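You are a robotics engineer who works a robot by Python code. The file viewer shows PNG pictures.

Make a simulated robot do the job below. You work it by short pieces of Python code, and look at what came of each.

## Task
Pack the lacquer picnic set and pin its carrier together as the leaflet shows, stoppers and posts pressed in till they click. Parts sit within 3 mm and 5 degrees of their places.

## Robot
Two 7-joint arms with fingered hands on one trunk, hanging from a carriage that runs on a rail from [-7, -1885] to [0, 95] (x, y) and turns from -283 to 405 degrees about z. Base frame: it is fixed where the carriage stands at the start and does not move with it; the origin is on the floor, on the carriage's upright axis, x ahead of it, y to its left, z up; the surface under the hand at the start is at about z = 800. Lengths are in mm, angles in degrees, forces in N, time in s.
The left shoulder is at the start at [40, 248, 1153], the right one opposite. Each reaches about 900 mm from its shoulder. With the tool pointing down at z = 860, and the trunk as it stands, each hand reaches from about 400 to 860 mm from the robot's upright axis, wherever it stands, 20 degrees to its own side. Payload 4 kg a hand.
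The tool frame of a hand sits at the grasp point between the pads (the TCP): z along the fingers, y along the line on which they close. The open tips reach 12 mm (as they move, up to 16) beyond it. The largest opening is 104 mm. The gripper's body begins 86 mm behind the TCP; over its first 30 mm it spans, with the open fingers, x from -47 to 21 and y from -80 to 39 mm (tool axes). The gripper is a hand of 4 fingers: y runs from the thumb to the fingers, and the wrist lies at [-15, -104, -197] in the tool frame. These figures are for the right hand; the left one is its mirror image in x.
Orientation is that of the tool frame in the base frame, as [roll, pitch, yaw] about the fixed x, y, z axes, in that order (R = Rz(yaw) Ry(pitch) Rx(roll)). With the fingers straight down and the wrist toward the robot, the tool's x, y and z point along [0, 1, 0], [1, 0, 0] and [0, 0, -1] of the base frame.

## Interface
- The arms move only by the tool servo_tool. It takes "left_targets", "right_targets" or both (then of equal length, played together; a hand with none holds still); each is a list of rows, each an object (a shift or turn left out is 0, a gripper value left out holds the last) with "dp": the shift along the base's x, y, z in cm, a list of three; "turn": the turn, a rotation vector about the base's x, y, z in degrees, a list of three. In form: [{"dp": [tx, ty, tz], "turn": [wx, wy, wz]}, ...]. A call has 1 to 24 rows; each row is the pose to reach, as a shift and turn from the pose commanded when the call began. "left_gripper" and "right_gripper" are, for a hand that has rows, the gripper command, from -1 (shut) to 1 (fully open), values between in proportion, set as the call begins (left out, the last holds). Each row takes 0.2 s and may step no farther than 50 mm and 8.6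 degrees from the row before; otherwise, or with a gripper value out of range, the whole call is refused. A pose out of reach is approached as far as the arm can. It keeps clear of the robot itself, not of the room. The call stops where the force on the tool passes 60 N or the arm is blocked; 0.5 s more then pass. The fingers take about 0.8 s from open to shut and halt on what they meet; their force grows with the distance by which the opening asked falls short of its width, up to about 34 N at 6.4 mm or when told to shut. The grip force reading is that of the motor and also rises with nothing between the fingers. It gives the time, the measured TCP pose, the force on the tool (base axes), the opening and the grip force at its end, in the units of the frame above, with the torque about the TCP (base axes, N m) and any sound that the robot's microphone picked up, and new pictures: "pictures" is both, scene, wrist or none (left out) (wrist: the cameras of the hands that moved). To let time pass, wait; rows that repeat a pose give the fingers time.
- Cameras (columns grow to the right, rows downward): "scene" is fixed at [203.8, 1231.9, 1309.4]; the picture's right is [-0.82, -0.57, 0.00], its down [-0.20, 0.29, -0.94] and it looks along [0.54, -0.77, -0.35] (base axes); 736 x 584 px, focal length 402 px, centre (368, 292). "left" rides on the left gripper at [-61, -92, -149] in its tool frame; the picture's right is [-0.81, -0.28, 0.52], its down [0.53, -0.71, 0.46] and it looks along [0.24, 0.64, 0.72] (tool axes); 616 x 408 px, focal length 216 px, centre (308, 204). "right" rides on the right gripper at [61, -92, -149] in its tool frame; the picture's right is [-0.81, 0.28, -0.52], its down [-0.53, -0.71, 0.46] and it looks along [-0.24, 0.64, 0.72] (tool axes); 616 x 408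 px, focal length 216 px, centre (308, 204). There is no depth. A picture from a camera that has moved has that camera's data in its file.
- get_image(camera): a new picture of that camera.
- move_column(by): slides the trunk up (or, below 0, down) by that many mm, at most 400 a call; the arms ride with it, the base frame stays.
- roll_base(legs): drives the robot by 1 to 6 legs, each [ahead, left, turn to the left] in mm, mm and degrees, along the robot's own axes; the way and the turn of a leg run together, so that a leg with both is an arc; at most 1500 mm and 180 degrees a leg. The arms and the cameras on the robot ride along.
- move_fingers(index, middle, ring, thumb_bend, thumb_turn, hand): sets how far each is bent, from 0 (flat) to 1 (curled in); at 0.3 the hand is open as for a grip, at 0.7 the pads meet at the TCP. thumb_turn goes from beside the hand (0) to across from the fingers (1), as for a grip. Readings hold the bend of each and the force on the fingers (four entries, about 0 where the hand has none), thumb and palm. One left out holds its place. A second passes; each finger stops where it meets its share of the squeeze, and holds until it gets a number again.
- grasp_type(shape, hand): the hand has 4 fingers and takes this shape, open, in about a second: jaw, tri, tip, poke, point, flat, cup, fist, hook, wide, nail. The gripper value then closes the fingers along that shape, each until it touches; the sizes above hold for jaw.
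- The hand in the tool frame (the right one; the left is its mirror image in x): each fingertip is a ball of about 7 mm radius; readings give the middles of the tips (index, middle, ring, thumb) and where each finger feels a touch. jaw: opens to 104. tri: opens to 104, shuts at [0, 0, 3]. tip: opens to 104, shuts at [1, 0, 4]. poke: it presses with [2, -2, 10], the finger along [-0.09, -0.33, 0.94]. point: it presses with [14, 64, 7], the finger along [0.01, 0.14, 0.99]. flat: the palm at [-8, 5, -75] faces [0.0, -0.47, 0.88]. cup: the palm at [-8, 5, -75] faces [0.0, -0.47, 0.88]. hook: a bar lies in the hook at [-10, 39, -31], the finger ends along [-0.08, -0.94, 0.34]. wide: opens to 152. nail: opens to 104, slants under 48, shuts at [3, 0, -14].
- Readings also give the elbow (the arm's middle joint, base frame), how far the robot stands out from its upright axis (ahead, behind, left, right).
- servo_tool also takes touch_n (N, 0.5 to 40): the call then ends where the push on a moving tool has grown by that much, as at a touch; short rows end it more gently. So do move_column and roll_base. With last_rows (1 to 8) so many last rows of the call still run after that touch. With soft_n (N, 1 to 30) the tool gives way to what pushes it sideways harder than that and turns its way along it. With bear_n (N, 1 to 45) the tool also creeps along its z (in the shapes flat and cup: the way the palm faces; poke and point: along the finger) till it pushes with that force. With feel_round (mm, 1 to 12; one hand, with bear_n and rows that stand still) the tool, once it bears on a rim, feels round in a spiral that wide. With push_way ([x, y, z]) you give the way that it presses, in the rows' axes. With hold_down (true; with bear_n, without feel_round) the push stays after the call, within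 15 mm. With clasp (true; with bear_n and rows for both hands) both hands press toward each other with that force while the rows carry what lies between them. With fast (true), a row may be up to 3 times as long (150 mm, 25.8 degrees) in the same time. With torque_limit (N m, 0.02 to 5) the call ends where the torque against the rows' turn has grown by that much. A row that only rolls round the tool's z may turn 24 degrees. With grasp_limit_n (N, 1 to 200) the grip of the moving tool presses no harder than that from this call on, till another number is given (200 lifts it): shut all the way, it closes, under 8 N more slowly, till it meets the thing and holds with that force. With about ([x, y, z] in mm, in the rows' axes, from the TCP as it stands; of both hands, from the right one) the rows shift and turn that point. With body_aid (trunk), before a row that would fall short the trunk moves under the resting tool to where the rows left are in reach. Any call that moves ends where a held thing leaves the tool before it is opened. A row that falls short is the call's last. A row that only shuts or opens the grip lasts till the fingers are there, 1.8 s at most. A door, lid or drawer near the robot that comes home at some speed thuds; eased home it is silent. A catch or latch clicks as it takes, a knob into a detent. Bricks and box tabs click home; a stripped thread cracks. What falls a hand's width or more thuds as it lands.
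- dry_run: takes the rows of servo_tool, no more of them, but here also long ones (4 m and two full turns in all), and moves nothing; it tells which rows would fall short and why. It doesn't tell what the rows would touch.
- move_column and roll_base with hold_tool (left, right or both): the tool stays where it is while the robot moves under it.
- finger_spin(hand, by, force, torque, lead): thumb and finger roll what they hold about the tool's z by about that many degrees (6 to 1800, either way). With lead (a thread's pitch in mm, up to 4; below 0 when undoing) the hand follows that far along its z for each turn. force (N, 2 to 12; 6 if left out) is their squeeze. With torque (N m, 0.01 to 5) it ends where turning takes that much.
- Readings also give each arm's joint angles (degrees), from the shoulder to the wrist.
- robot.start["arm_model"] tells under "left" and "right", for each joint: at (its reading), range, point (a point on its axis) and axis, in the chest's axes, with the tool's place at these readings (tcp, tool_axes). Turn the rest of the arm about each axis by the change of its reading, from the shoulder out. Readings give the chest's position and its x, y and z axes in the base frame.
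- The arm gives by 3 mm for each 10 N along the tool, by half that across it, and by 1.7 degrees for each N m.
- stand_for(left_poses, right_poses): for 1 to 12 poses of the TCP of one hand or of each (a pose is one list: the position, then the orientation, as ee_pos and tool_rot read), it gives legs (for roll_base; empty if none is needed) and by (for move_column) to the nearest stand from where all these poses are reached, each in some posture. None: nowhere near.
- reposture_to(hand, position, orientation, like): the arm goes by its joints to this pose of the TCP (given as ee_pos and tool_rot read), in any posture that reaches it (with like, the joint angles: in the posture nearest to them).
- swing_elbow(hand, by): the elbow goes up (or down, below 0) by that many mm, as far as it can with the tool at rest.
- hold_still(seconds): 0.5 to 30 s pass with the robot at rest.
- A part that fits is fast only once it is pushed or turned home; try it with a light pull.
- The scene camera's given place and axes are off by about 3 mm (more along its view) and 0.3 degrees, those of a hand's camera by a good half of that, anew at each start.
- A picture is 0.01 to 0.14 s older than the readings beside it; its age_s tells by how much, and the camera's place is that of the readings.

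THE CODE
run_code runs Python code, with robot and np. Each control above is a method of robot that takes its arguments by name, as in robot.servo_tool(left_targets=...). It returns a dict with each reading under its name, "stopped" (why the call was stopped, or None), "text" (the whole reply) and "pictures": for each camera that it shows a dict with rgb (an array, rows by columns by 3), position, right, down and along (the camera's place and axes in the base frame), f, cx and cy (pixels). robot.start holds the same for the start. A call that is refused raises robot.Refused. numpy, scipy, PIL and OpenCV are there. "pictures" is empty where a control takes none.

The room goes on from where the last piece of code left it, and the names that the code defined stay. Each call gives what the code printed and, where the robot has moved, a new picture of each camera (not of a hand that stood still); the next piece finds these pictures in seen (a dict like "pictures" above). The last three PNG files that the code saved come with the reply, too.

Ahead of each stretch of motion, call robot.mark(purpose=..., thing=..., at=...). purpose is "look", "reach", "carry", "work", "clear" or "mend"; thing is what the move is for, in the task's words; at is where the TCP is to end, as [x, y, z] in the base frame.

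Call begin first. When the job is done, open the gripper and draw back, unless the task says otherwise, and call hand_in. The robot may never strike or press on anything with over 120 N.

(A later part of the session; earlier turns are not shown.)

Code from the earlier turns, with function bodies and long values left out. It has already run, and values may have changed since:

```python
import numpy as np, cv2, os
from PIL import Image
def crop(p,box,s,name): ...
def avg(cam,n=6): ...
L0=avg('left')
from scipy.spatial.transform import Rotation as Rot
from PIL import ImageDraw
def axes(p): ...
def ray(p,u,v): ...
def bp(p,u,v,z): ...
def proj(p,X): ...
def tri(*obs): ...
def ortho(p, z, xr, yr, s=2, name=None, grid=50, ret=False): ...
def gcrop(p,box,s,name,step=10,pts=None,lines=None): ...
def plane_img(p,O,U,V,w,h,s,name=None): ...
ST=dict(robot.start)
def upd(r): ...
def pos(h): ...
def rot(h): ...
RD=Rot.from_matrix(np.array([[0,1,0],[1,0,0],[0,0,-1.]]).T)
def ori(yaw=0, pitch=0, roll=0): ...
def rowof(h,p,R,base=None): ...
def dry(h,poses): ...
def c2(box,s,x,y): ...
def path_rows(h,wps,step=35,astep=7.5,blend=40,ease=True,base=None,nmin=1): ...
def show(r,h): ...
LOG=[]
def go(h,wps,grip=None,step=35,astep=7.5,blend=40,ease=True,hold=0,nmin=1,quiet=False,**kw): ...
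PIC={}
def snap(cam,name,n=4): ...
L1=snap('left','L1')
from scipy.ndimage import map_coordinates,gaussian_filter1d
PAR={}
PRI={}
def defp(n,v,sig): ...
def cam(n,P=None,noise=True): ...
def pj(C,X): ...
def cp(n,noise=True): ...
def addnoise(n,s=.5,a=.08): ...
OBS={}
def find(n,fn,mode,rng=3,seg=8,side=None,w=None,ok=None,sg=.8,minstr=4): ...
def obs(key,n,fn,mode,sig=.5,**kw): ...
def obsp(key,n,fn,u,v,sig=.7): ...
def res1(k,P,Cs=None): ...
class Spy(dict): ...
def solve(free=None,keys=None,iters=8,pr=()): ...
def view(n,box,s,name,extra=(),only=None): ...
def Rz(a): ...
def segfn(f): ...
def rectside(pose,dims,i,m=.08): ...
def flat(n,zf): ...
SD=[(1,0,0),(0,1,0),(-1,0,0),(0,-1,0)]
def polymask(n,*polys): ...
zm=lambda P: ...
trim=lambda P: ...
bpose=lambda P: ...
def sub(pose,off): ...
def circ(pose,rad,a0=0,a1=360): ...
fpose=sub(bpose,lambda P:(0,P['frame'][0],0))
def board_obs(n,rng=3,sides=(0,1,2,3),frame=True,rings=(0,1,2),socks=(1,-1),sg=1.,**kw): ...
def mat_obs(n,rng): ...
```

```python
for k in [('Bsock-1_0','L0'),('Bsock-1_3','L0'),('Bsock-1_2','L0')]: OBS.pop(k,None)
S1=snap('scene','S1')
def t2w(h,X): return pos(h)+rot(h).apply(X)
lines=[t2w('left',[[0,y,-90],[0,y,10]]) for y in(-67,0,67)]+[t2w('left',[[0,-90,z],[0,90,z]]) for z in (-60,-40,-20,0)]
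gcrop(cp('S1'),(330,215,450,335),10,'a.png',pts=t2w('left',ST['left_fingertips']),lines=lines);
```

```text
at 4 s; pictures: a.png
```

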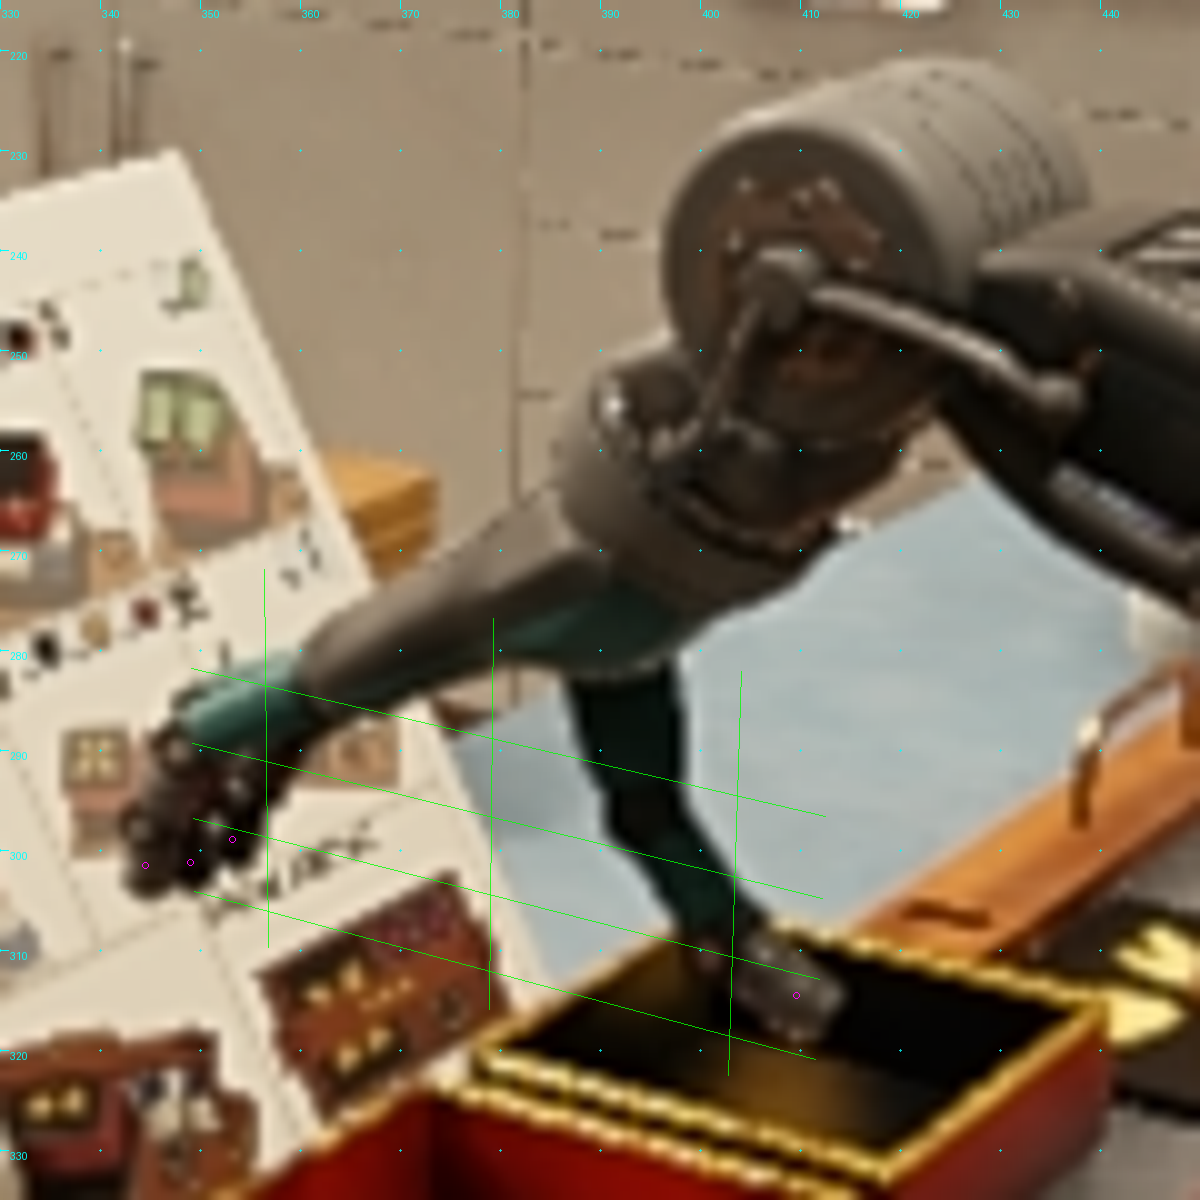

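```python
def toolplane(n,tp,tR,x,name,yr=(-100,100),zr=(-110,20),s=6):
    p=cp(n); O=tp+tR.apply([x,yr[1],zr[0]]); im=plane_img(p,O,tR.apply([0,-1,0]),tR.apply([0,0,1]),yr[1]-yr[0],zr[1]-zr[0],s)
    im=(255*(im/255.)**.6).astype(np.uint8)
    I=Image.fromarray(im); d=ImageDraw.Draw(I,'RGBA')
    for y in range(yr[0],yr[1]+1,20): c=(yr[1]-y)*s; d.line([(c,0),(c,I.height)],fill=(0,255,255,70)); d.text((c+2,2),str(y),fill=(255,255,0,255))
    for z in range(-(-zr[0]//20)*20,zr[1]+1,20): r=(z-zr[0])*s; d.line([(0,r),(I.width,r)],fill=(0,255,255,70)); d.text((2,r),str(z),fill=(255,255,0,255))
    if name: I.save(name)
    return I
toolplane('S0',L0['tp'],L0['tR'],10,'a.png');toolplane('L0',L0['tp'],L0['tR'],-6,'b.png');toolplane('S1',L1['tp'],L1['tR'],28,'c.png');
```

```text
at 4 s; pictures: a.png, b.png, c.png
```

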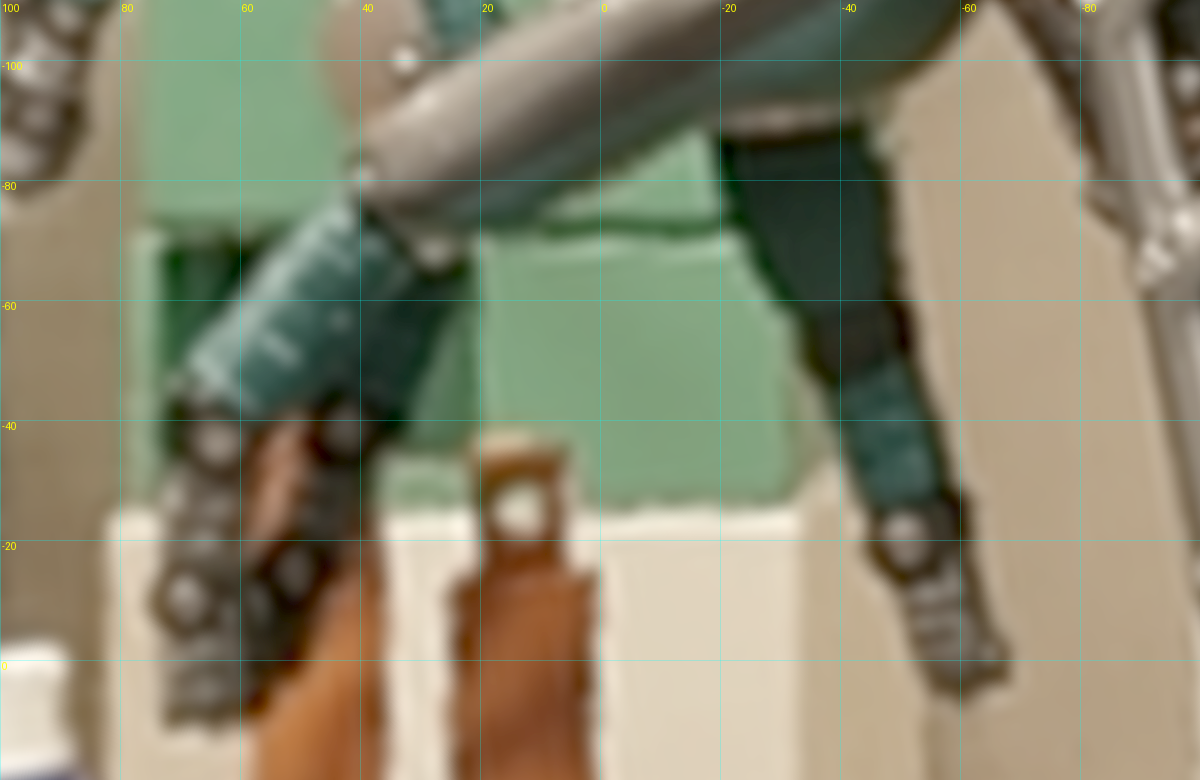

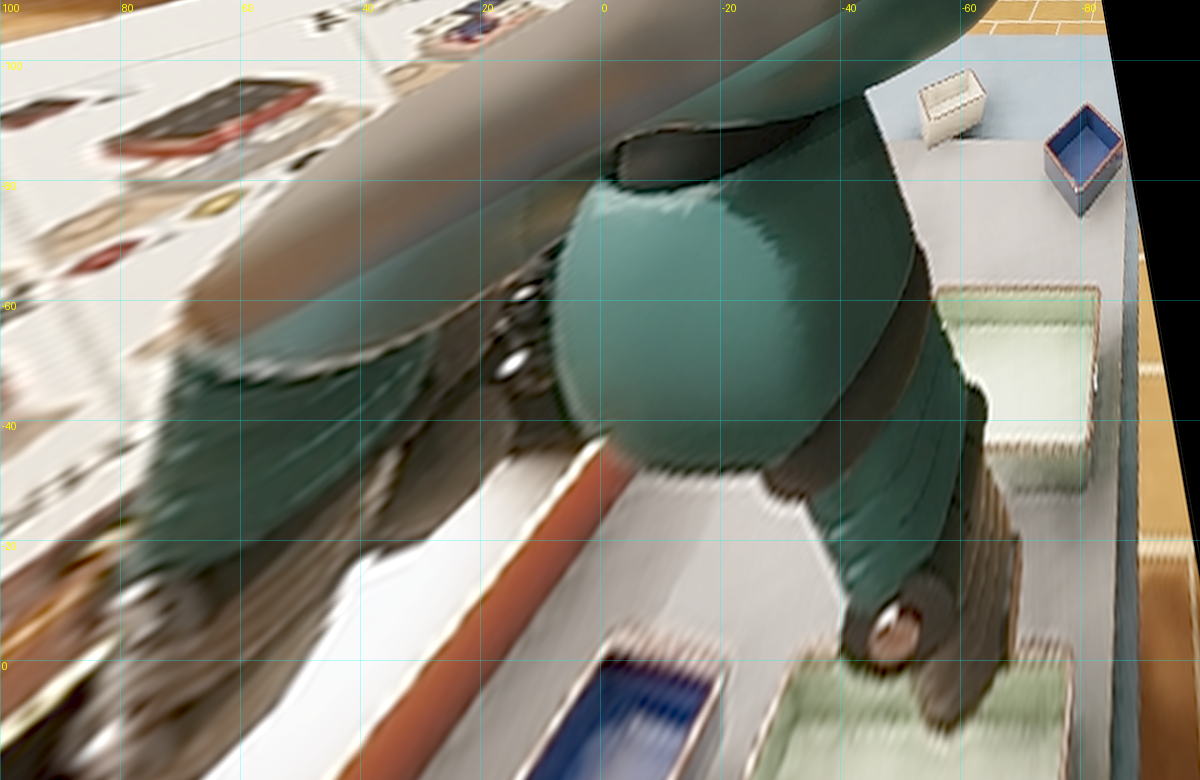

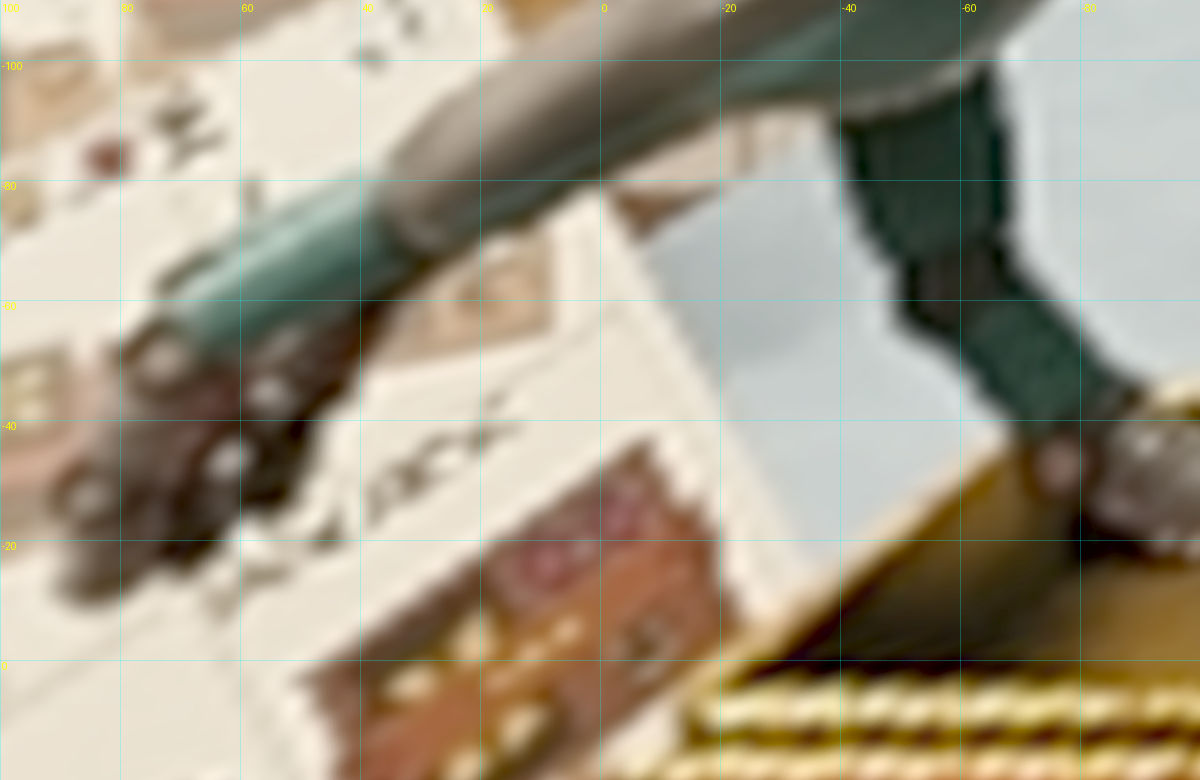

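```python
def gv(w): return float(np.clip(w/52-1,-1,1))
def grip(h,w,n=1,quiet=False,**kw):
    r=upd(robot.servo_tool(**{h+'_targets':[{'dp':[0,0,0]}]*n,h+'_gripper':gv(w)},**kw)); LOG.append(r)
    if not quiet: show(r,h); print('   tips',r[h+'_fingertips'],'gf',r[h+'_grip_force'])
    return r
robot.mark(purpose='reach',thing='black tier',at=[683.5,477,838])
upd(robot.grasp_type(shape='jaw',hand='left'))
r=go('left',[((683.5,477,890),RD),((683.5,477,838),RD)],grip=gv(72),step=20)
print(r['left_fingertips'])
L2=snap('left','L2');S2=snap('scene','S2')
r=grip('left',88,2)
crop(L2,(0,0,616,408),2.4,'a.png')
```

```text
left pos [683.4 477.7 836.6] rot [-0.  -0.  -0.1] F [0.1, -0.5, -0.4] T [-0.01, -0.01, -0.01] w 71.2 ff [0.0, 0.0, 0.0, 0.0, 0.0, 0.0] stop None t 6.3
[[-6.5, 42.9, 3.1], [10.8, 42.6, 4.2], [26.3, 44.4, 0.6], [-0.1, -43.9, 3.2]]
left pos [683.2 477.6 836.3] rot [ 0.   0.1 -0.1] F [-0.3, -0.4, -0.8] T [-0.03, 0.07, -0.05] w 85.8 ff [0.0, 8.4, 0.1, 0.1, 8.6, 0.0] stop None t 7.6
   > left_mean force: [-0.44, -0.05, -0.43]
   > left_touch: [-, [10.2, 67.6, -24.6], -, [0.0, -56.7, -18.1]]
   > right_mean force: [-0.1, 0.08, -0.1]
   tips [[-6.2, 50.7, 4.2], [10.2, 47.4, 3.5], [26.6, 51.0, 0.8], [1.0, -48.3, 3.2]] gf 0.0
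at 8 s; pictures: scene, left, a.png
```

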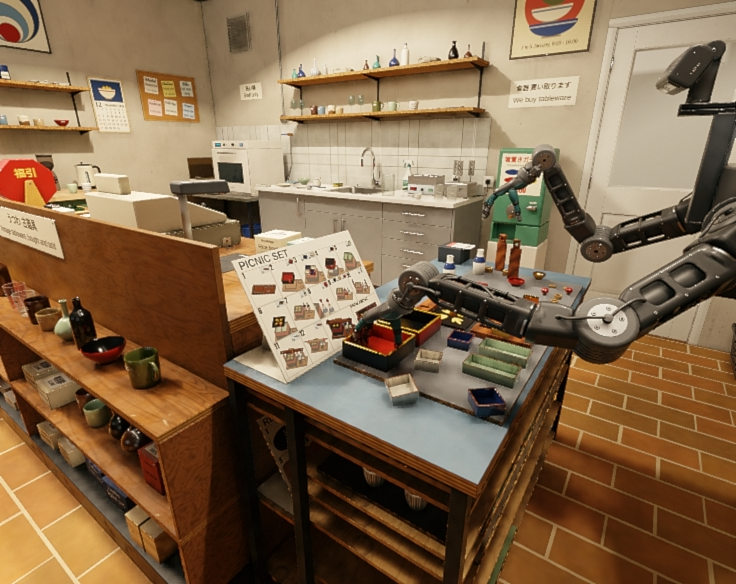

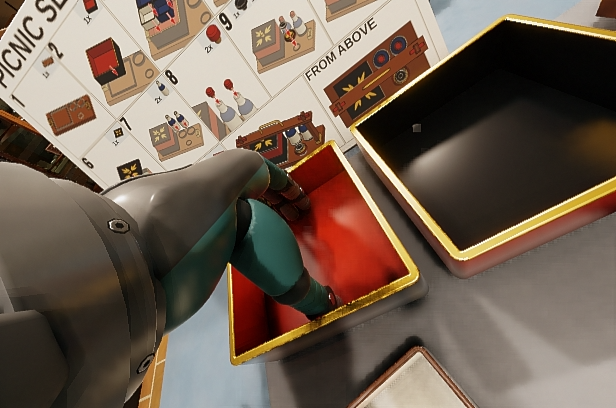

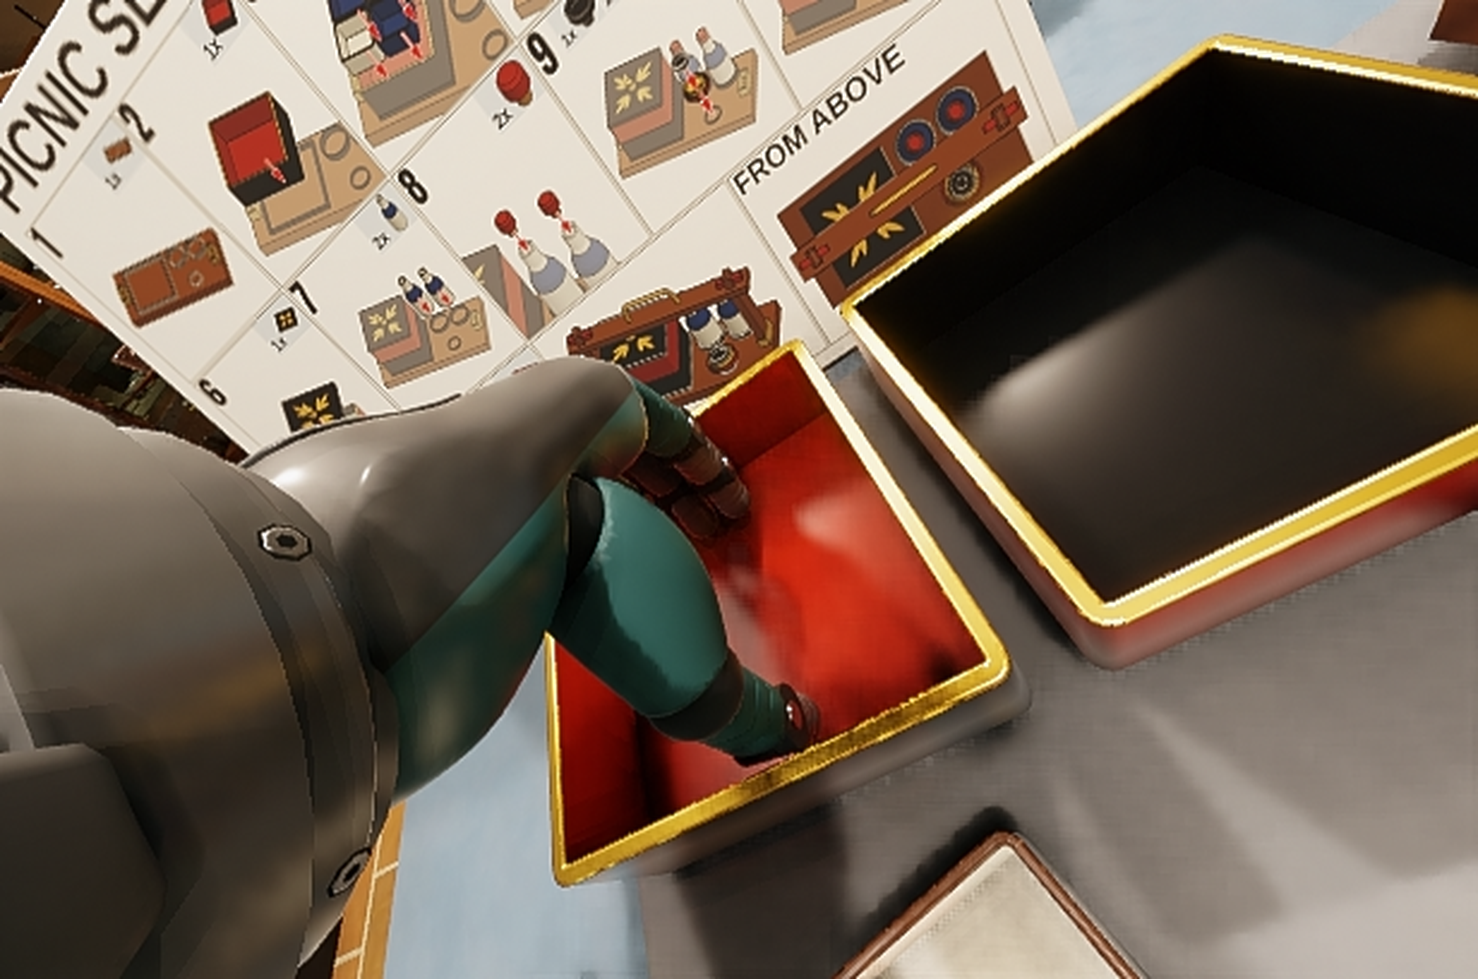

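```python
r=grip('left',94,2)
L3=snap('left','L3')
robot.mark(purpose='carry',thing='black tier',at=[458,143,860])
r=go('left',[((683.3,477.6,870),RD)],step=12,hold=2)
print(r['left_fingertips'])
L4=snap('left','L4');S4=snap('scene','S4')
crop(L4,(200,100,500,400),4,'a.png');crop(S4,(325,280,455,380),10,'b.png')
```

```text
left pos [683.2 477.7 836.2] rot [-0.  -0.  -0.1] F [0.1, 0.0, -1.3] T [-0.05, 0.02, 0.01] w 91.1 ff [0.1, 20.1, 0.0, 0.0, 20.1, 0.0] stop None t 8.9
   > left_mean force: [-0.42, 0.08, -1.16]
   > left_touch: [-, [9.9, 66.9, -25.2], -, [0.4, -56.5, -17.4]]
   > right_mean force: [-0.01, 0.13, 0.16]
   tips [[-6.0, 54.4, 4.0], [10.8, 49.5, 3.9], [28.2, 54.0, 1.2], [0.7, -49.3, 4.0]] gf 0.1
left pos [681.9 477.1 871.3] rot [-0.  -0.  -0.1] F [-0.4, -0.1, -1.9] T [0.01, 0.03, -0.04] w 92.4 ff [0.0, 24.2, 0.0, 0.1, 24.3, 0.0] stop None t 10.8
   > left_mean force: [-0.13, 0.19, -1.72]
   > left_touch: [-, [10.6, 70.5, -26.9], -, [4.7, -55.1, -17.9]]
   > right_mean force: [0.32, 0.44, 0.12]
[[-6.0, 54.4, 4.0], [12.1, 54.0, 4.1], [28.2, 54.0, 1.2], [4.7, -46.6, 3.8]]
at 11 s; pictures: scene, left, a.png, b.png
```

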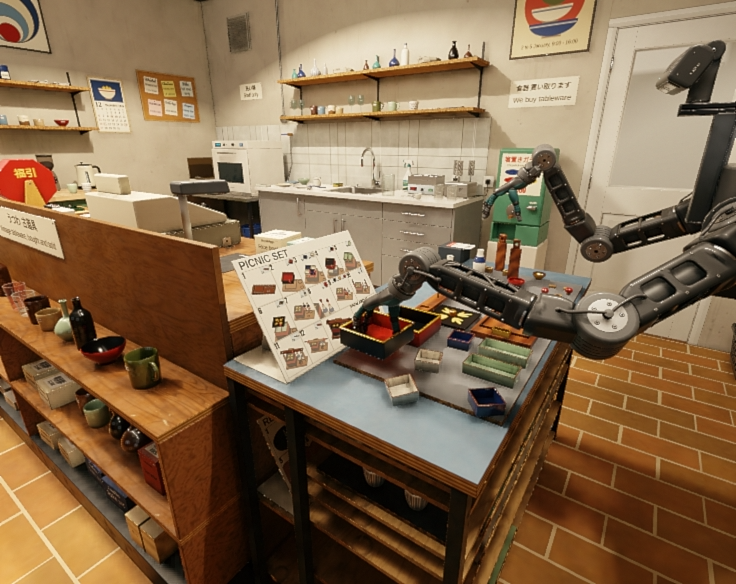

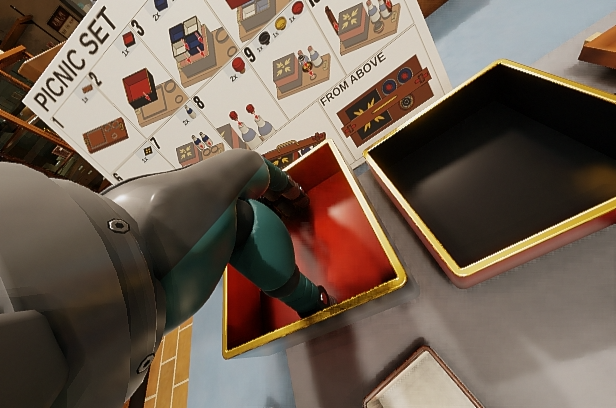

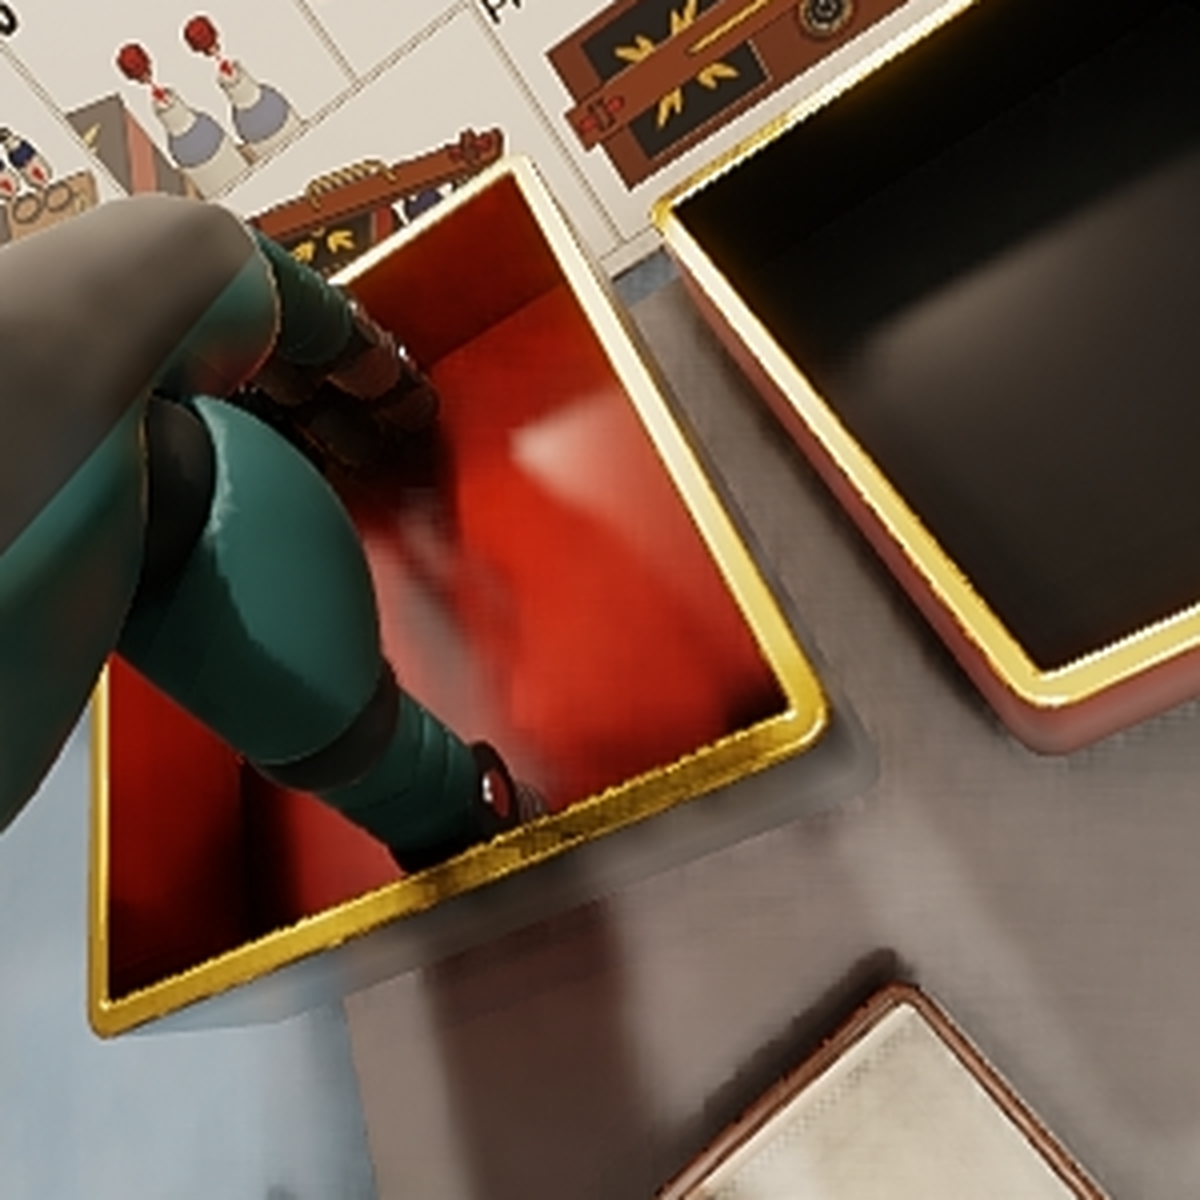

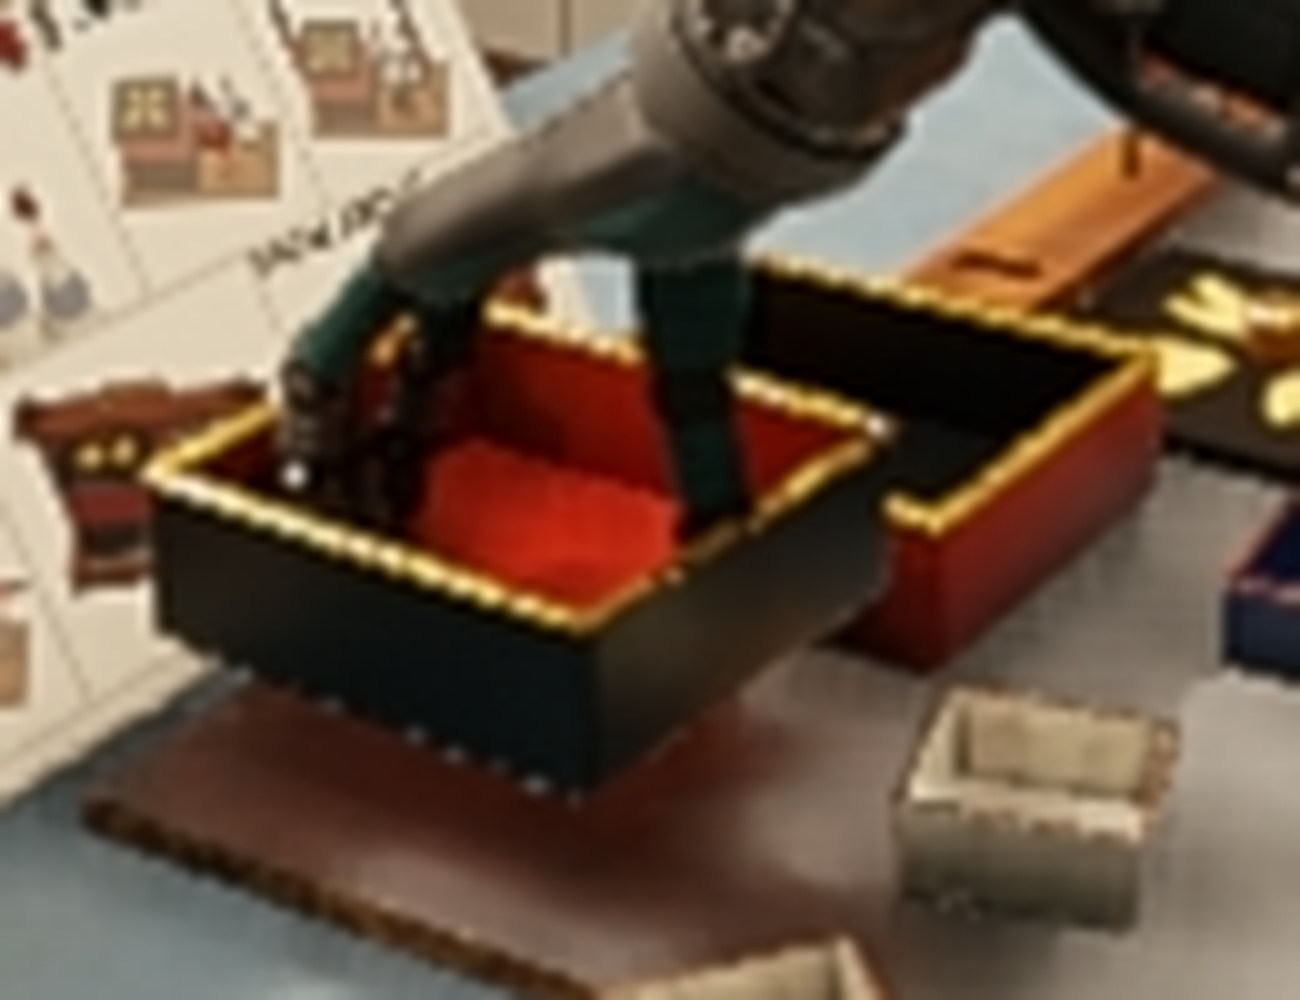

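```python
HANDL=[(0,160),(100,190),(150,170),(235,148),(262,152),(290,172),(316,208),(305,226),(292,226),(306,272),(335,290),(344,305),(305,322),(230,265),(165,335),(130,408),(0,408)]
for n in('L2','L3','L4'): polymask(n,HANDL)
def tube(fn,n,rad,side):
    o=cam(n)[0]
    def g(P,t):
        t=np.asarray(t); X=fn(P,t); d=fn(P,t+1e-3)-X; nr=np.cross(d,X-o); nr/=np.linalg.norm(nr,axis=1)[:,None]
        sv=side(P,X); s=np.sign((nr*sv).sum(1))[:,None]; return X+nr*s*rad(P)
    return g
defp('tr',2.2,.5)
def free6(n): return lambda P:(P[n][:3],Rot.from_rotvec(np.radians(P[n][3:])).as_matrix())
def tier_obs(T,pose,n,rng,sides=range(4),outer=True,ok=None):
    for i in sides:
        cl=rectside(pose,trim,i)
        if PIC[n]['cam']=='scene': obs(f'{T}rim{i}',n,cl,'ridge',rng=rng,sg=1,w=[.5,.8,-.6],minstr=1.5,ok=ok); continue
        OBS.pop((f'{T}rim{i}',n),None)
        R=pose(PAR)[1]; out=R@np.array(SD[i],float)
        obs(f'{T}in{i}',n,tube(cl,n,lambda P:P['tr'][0],lambda P,X,o=out:-o),'up',side=out,w=[0,1,0],rng=rng,seg=14,minstr=12,ok=ok)
        if outer: obs(f'{T}out{i}',n,tube(cl,n,lambda P:P['tr'][0],lambda P,X,o=out:o),'dn',side=out,w=[.3,.7,-.8],rng=rng,seg=14,minstr=8,sig=.8,ok=ok)
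defp('H1',[688,485,845,0,0,0],[9,9,9,6,6,6])
polymask('S4',[(350,318),(362,300),(400,295),(400,332),(392,336),(385,312),(372,312),(367,332),(353,328)])
for rng in(9,4,2.5):
    for n in('L1','L2'): tier_obs('T1',flat('T1',zm),n,min(rng,4))
    for n in('L1','L2','L4'): tier_obs('T2',flat('T2',zm),n,min(rng,4))
    tier_obs('H1',free6('H1'),'L4',rng,outer=rng<5); tier_obs('H1',free6('H1'),'S4',min(rng,3))
    solve(pr=['zmat','tier','tr','T1','T2','H1','c_left','c_scene','n_L1','n_L2','n_L4'] if rng<3 else ['H1'])
view('L4',(200,50,616,380),3.5,'a.png');view('S4',(325,280,455,380),10,'b.png');view('L2',(200,0,616,380),3.5,'c.png');
```

```text
H1 [691.2  485.03 846.14  -0.51  -0.33  -2.82] +- [1.48 1.42 2.79 0.41 0.37 0.18]
bad [('T1out1', 'L2', 1.67, 1.73), ('T2out0', 'L2', 1.64, 1.82), ('T2out3', 'L2', 2.87, 2.88), ('T2out3', 'L4', 1.58, 1.6)]
H1 [691.14 484.89 845.98  -0.51  -0.28  -2.94] +- [1.47 1.41 2.79 0.37 0.34 0.16]
bad [('T1out1', 'L2', 1.65, 1.7), ('T2out0', 'L2', 1.67, 1.86), ('T2out3', 'L2', 2.81, 2.82), ('T2out3', 'L4', 1.63, 1.65), ('H1out1', 'L4', 1.74, 1.75)]
zmat [810.83] +- [2.79]
tier [64.58 49.97] +- [0.22 2.49]
tr [2.23] +- [0.02]
T1 [686.22 482.88  -0.03] +- [1.4  1.35 0.13]
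T2 [686.09 332.84   0.07] +- [1.4  1.33 0.11]
H1 [691.11 484.87 846.1   -0.49  -0.3   -2.96] +- [1.47 1.41 2.79 0.37 0.34 0.16]
c_left [ 0.16 -0.7   1.84  0.06 -0.2  -0.09  0.    0.  ] +- [1.28 1.28 1.54 0.08 0.07 0.07 0.   0.  ]
c_scene [ 2.15 -0.79 -1.23  0.1   0.19  0.08  0.    0.  ] +- [2.12 2.34 2.97 0.13 0.11 0.14 0.   0.  ]
n_L1 [-0.19  0.38  0.1  -0.01 -0.02 -0.01] +- [0.3  0.3  0.37 0.07 0.08 0.06]
n_L2 [-0.08 -0.84 -0.09  0.04  0.02 -0.02] +- [0.3  0.29 0.33 0.06 0.07 0.06]
n_L4 [ 0.12  0.74 -0.21  0.02 -0.01  0.02] +- [0.31 0.29 0.35 0.07 0.07 0.07]
bad [('T1out1', 'L2', 1.74, 1.78), ('T2out0', 'L2', 1.4, 1.47), ('T2out3', 'L4', 1.77, 1.78), ('H1out1', 'L4', 1.79, 1.8)]
at 11 s; pictures: a.png, b.png, c.png
```

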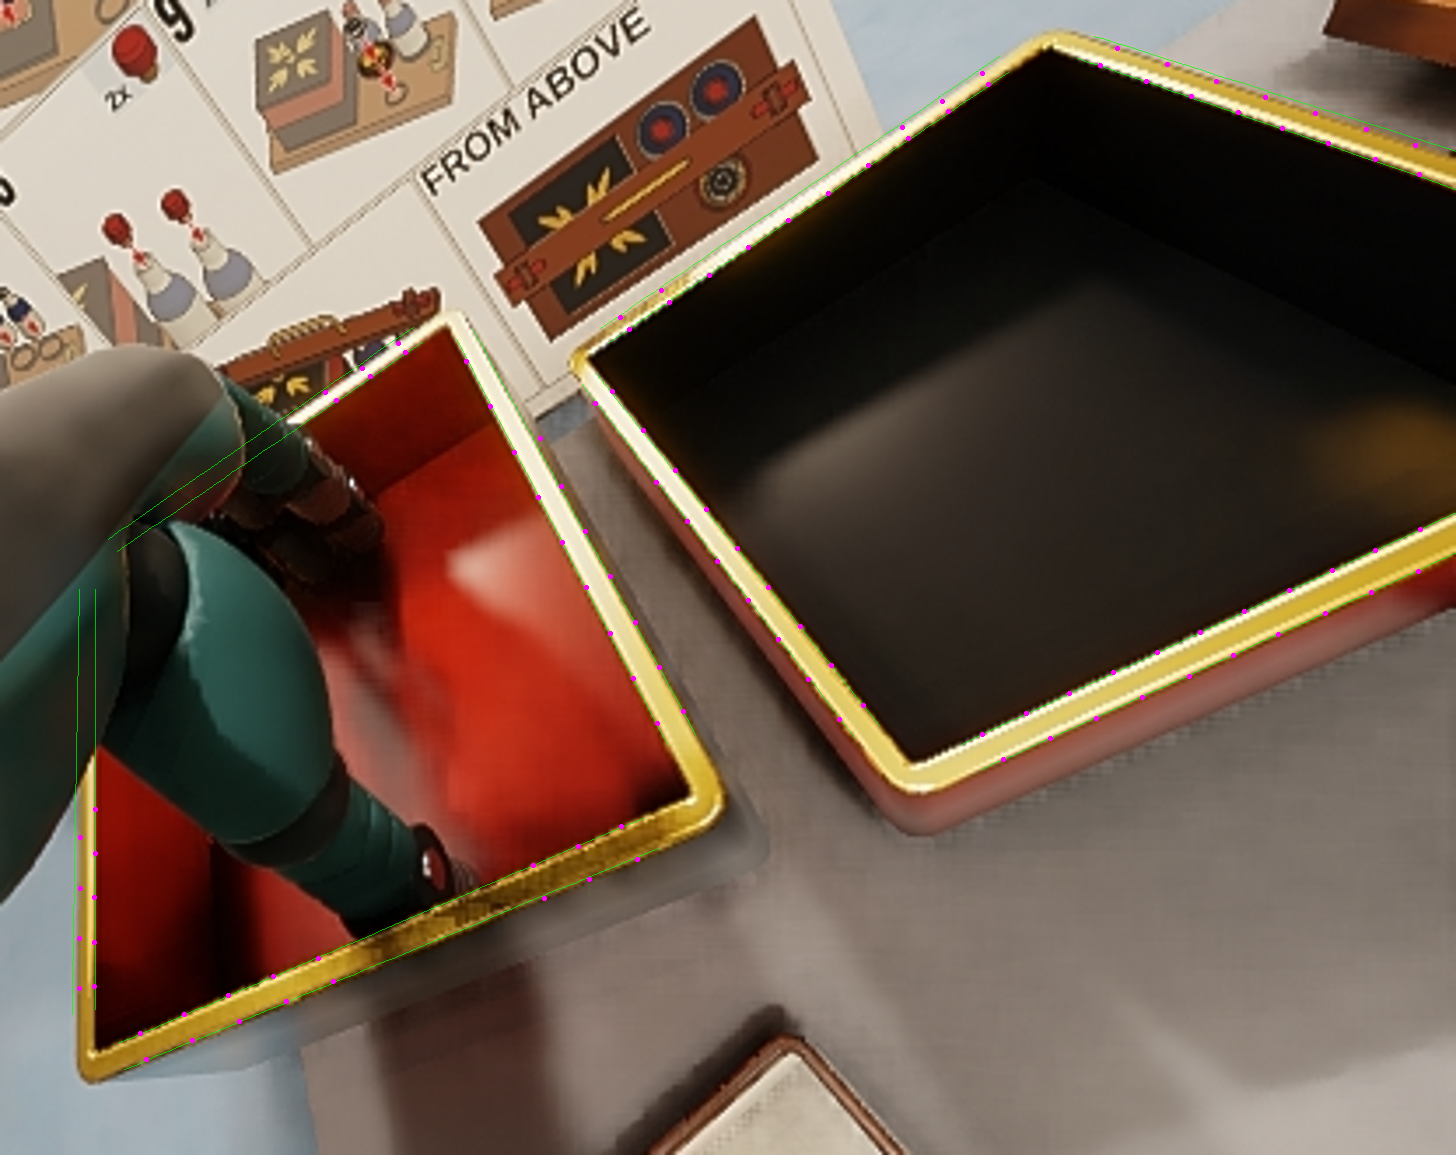

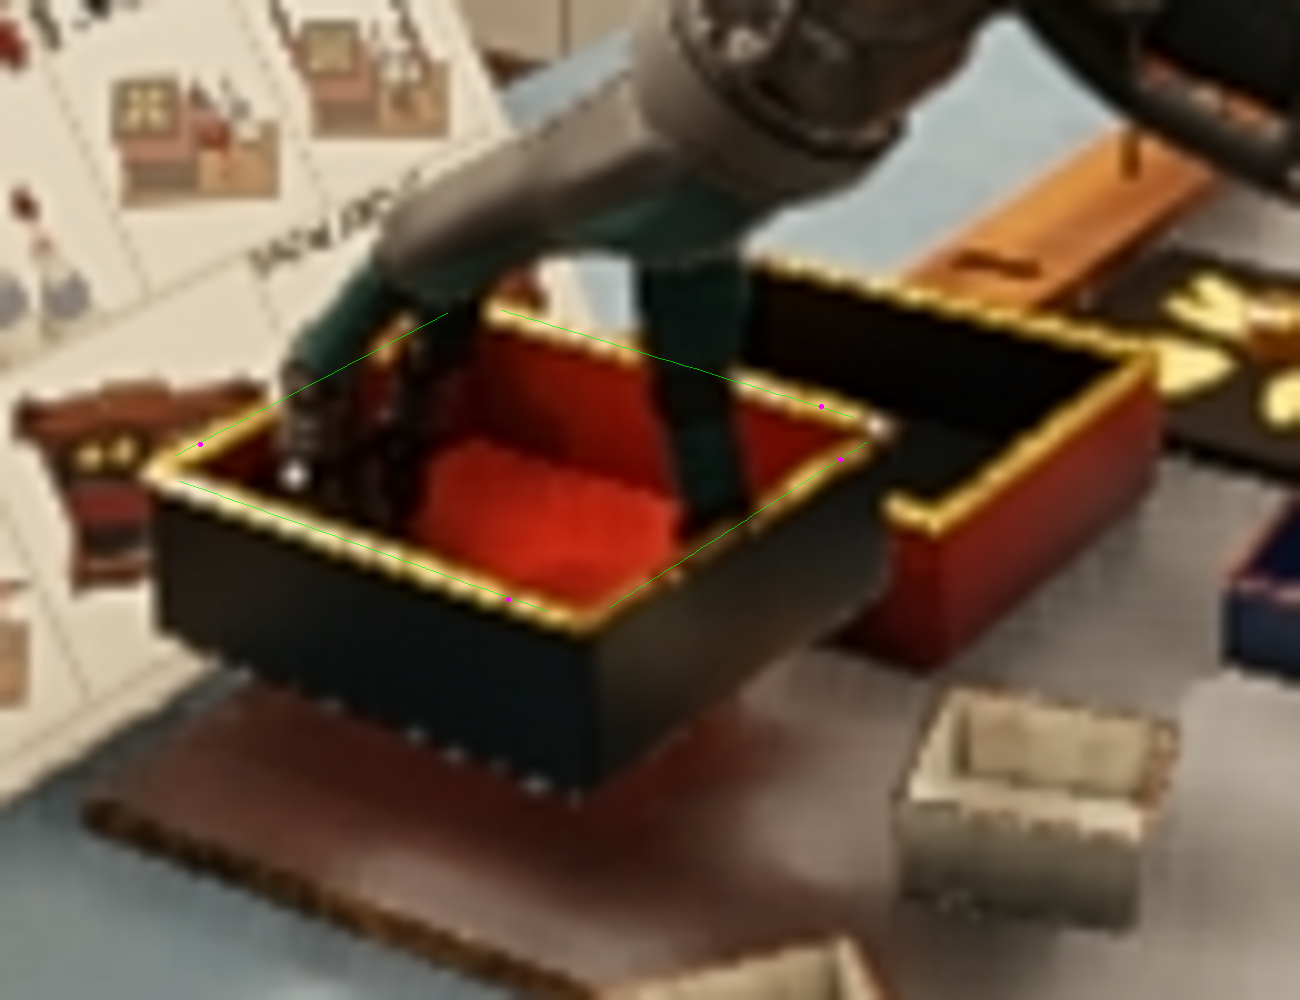

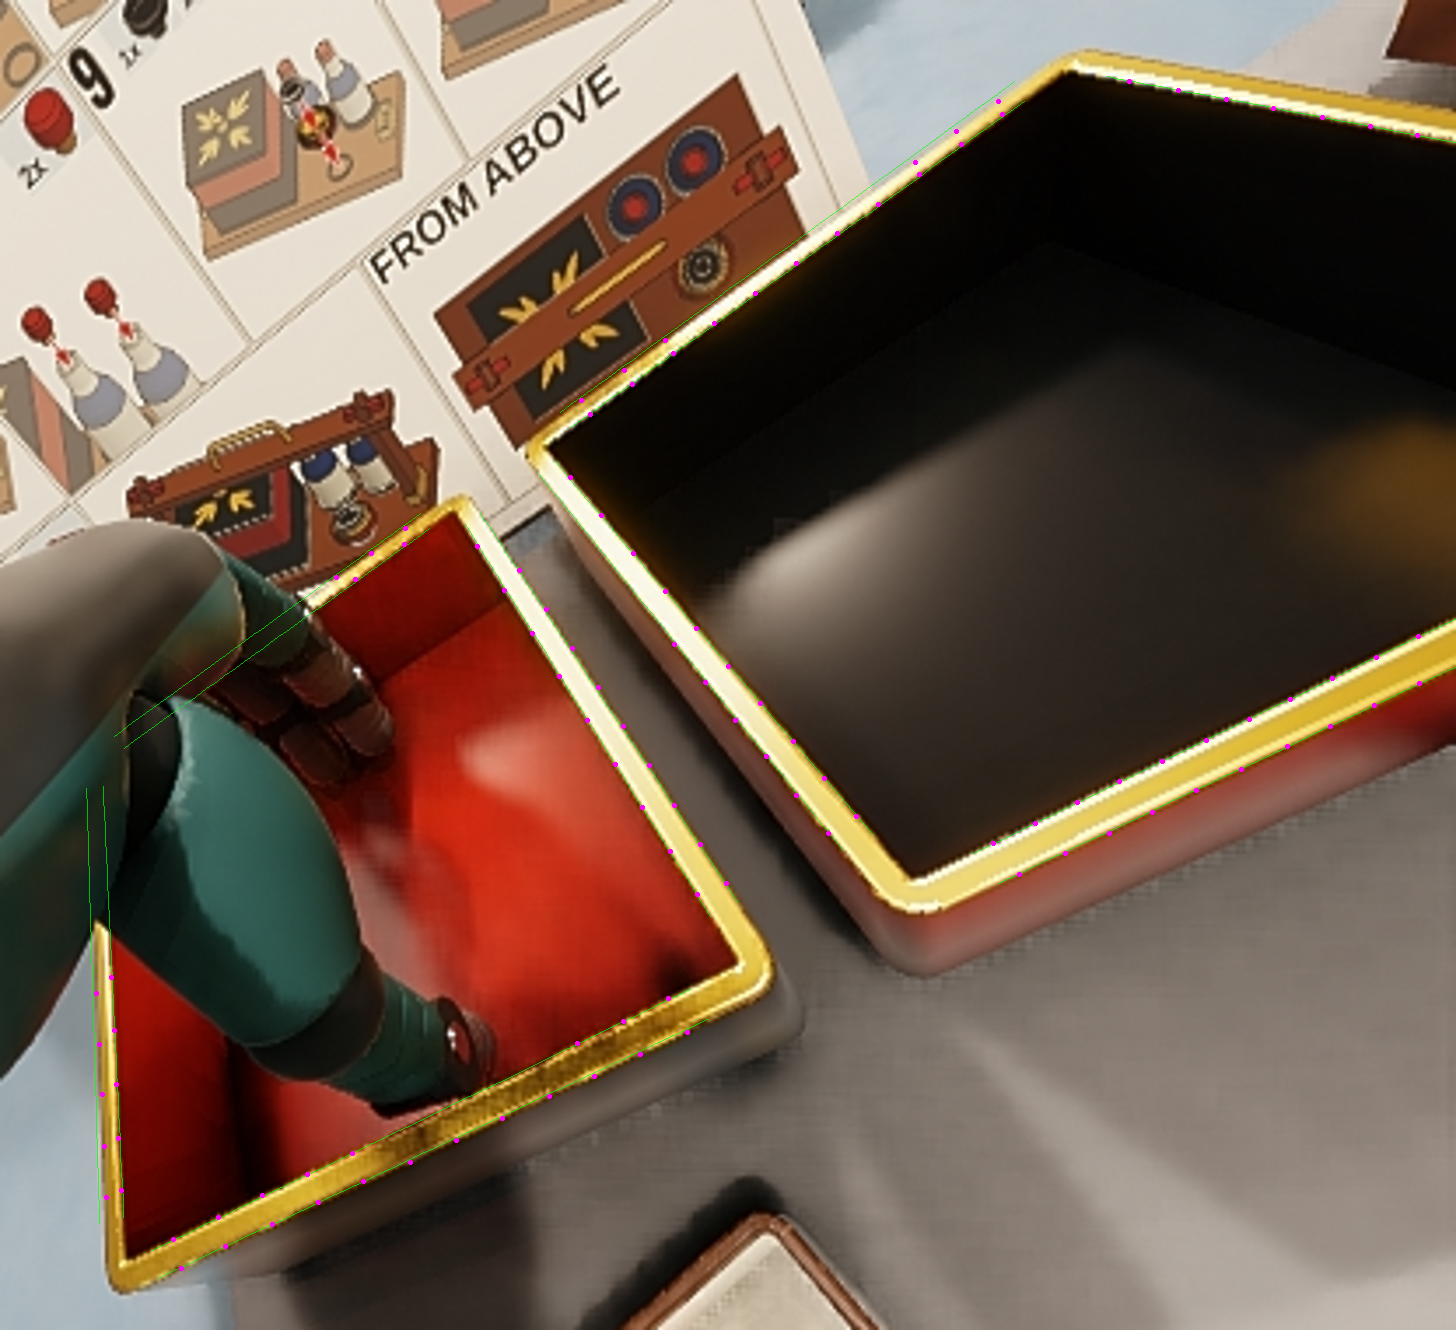

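```python
defp('tr',[2.2,1.2],[.5,.8])
def tube(fn,n,rad,side):
    o=cam(n)[0]
    def g(P,t):
        t=np.asarray(t); X=fn(P,t); d=fn(P,t+1e-3)-X; nr=np.cross(d,X-o); nr/=np.linalg.norm(nr,axis=1)[:,None]
        sv=side(P,X); s=np.sign((nr*sv).sum(1))[:,None]; a,b=rad(P)
        return X+nr*s*np.sqrt(a*a*(1-nr[:,2:]**2)+b*b*nr[:,2:]**2)
    return g
def tier_obs(T,pose,n,rng,sides=range(4),outer=True,ok=None):
    for i in sides:
        cl=rectside(pose,trim,i)
        if PIC[n]['cam']=='scene': obs(f'{T}rim{i}',n,cl,'ridge',rng=rng,sg=1,w=[.5,.8,-.6],minstr=1.5,ok=ok); continue
        OBS.pop((f'{T}rim{i}',n),None)
        R=pose(PAR)[1]; out=R@np.array(SD[i],float)
        obs(f'{T}in{i}',n,tube(cl,n,lambda P:P['tr'],lambda P,X,o=out:-o),'up',side=out,w=[0,1,0],rng=rng,seg=14,minstr=12,ok=ok)
        if outer: obs(f'{T}out{i}',n,tube(cl,n,lambda P:P['tr'],lambda P,X,o=out:o),'dn',side=out,w=[.3,.7,-.8],rng=rng,seg=14,minstr=8,sig=.8,ok=ok)
for rng in(3.5,2.5):
    for n in('L1','L2'): tier_obs('T1',flat('T1',zm),n,rng)
    for n in('L1','L2','L4'): tier_obs('T2',flat('T2',zm),n,rng)
    tier_obs('H1',free6('H1'),'L4',rng)
    solve(pr=['zmat','tier','tr','T1','T2','H1','B','frame','c_left','c_scene','n_L1','n_L2','n_L4'] if rng<3 else [])
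def tool_of(n):
    p=PIC[n]; e=PAR.get('n_'+n,np.zeros(6)); return p['tp']+e[:3],Rot.from_rotvec(np.radians(e[3:]))*p['tR']
def inhand(n,pose):
    c,R=pose(PAR); tp,tR=tool_of(n); return tR.inv().apply(c-tp),tR.inv()*Rot.from_matrix(R)
def tcp_for(ih,c,R=None):
    R=Rot.identity() if R is None else (R if isinstance(R,Rot) else Rot.from_matrix(R))
    tR=R*ih[1].inv(); return np.array(c,float)-tR.apply(ih[0]),tR
def obj_at(ih,tp,tR): return tp+tR.apply(ih[0]),tR*ih[1]
def v6(c,R): return np.r_[c,R.as_rotvec(degrees=True)]
ih=inhand('L4',free6('H1')); fc,fR=fpose(PAR)
p,R=tcp_for(ih,fc+[0,0,24],fR); print(p,(R*RD.inv()).as_rotvec(degrees=True))
robot.mark(purpose='carry',thing='black tier',at=(p-[0,0,24]).tolist())
r=go('left',[((675,470,920),RD),(p+[0,0,38],R),(p,R)],step=30,blend=35,hold=1)
print(r['left_fingertips'])
L5=snap('left','L5');S5=snap('scene','S5')
crop(L5,(200,0,616,408),3,'a.png');crop(S5,(440,250,580,360),10,'b.png')
```

```text
bad []
zmat [810.88] +- [2.79]
tier [64.61 49.65] +- [0.21 2.48]
tr [2.37 0.33] +- [0.03 0.37]
T1 [686.15 482.99  -0.02] +- [1.39 1.34 0.13]
T2 [686.03 332.9    0.07] +- [1.39 1.32 0.11]
H1 [691.13 485.   846.01  -0.49  -0.29  -2.96] +- [1.46 1.39 2.79 0.36 0.33 0.16]
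B [460.25  83.    -0.13 830.82] +- [1.4  1.29 0.1  1.88]
frame [65.67 64.54  2.6 ] +- [0.37 0.26 0.56]
c_left [-0.1  -0.64  1.61  0.05 -0.17 -0.11  0.    0.  ] +- [1.27 1.28 1.53 0.08 0.07 0.07 0.   0.  ]
c_scene [ 2.   -0.55 -1.69  0.1   0.19  0.06  0.    0.  ] +- [2.12 2.34 2.97 0.13 0.11 0.14 0.   0.  ]
n_L1 [-0.09  0.41 -0.04  0.01 -0.01 -0.01] +- [0.3  0.3  0.37 0.07 0.08 0.06]
n_L2 [-0.15 -0.86  0.09 -0.01  0.02 -0.02] +- [0.3  0.29 0.33 0.06 0.07 0.06]
n_L4 [ 0.12  0.74 -0.16  0.04 -0.02  0.03] +- [0.31 0.29 0.34 0.07 0.07 0.07]
bad []
[451.8 140.9 879.9] [0.5 0.3 2.8]
left pos [453.7 141.8 878.9] rot [0.5 0.1 2.9] F [-0.2, -0.5, -2.4] T [0.0, 0.01, 0.0] w 91.1 ff [0.1, 14.6, 0.0, 0.0, 14.6, 0.1] stop None t 15.2
   > left_touch: [-, [10.9, 69.7, -25.7], -, [-0.8, -55.2, 2.2]]
[[-6.0, 54.4, 4.0], [10.8, 53.1, 4.2], [28.2, 54.0, 1.2], [1.8, -47.2, 3.1]]
at 16 s; pictures: scene, left, a.png, b.png
```

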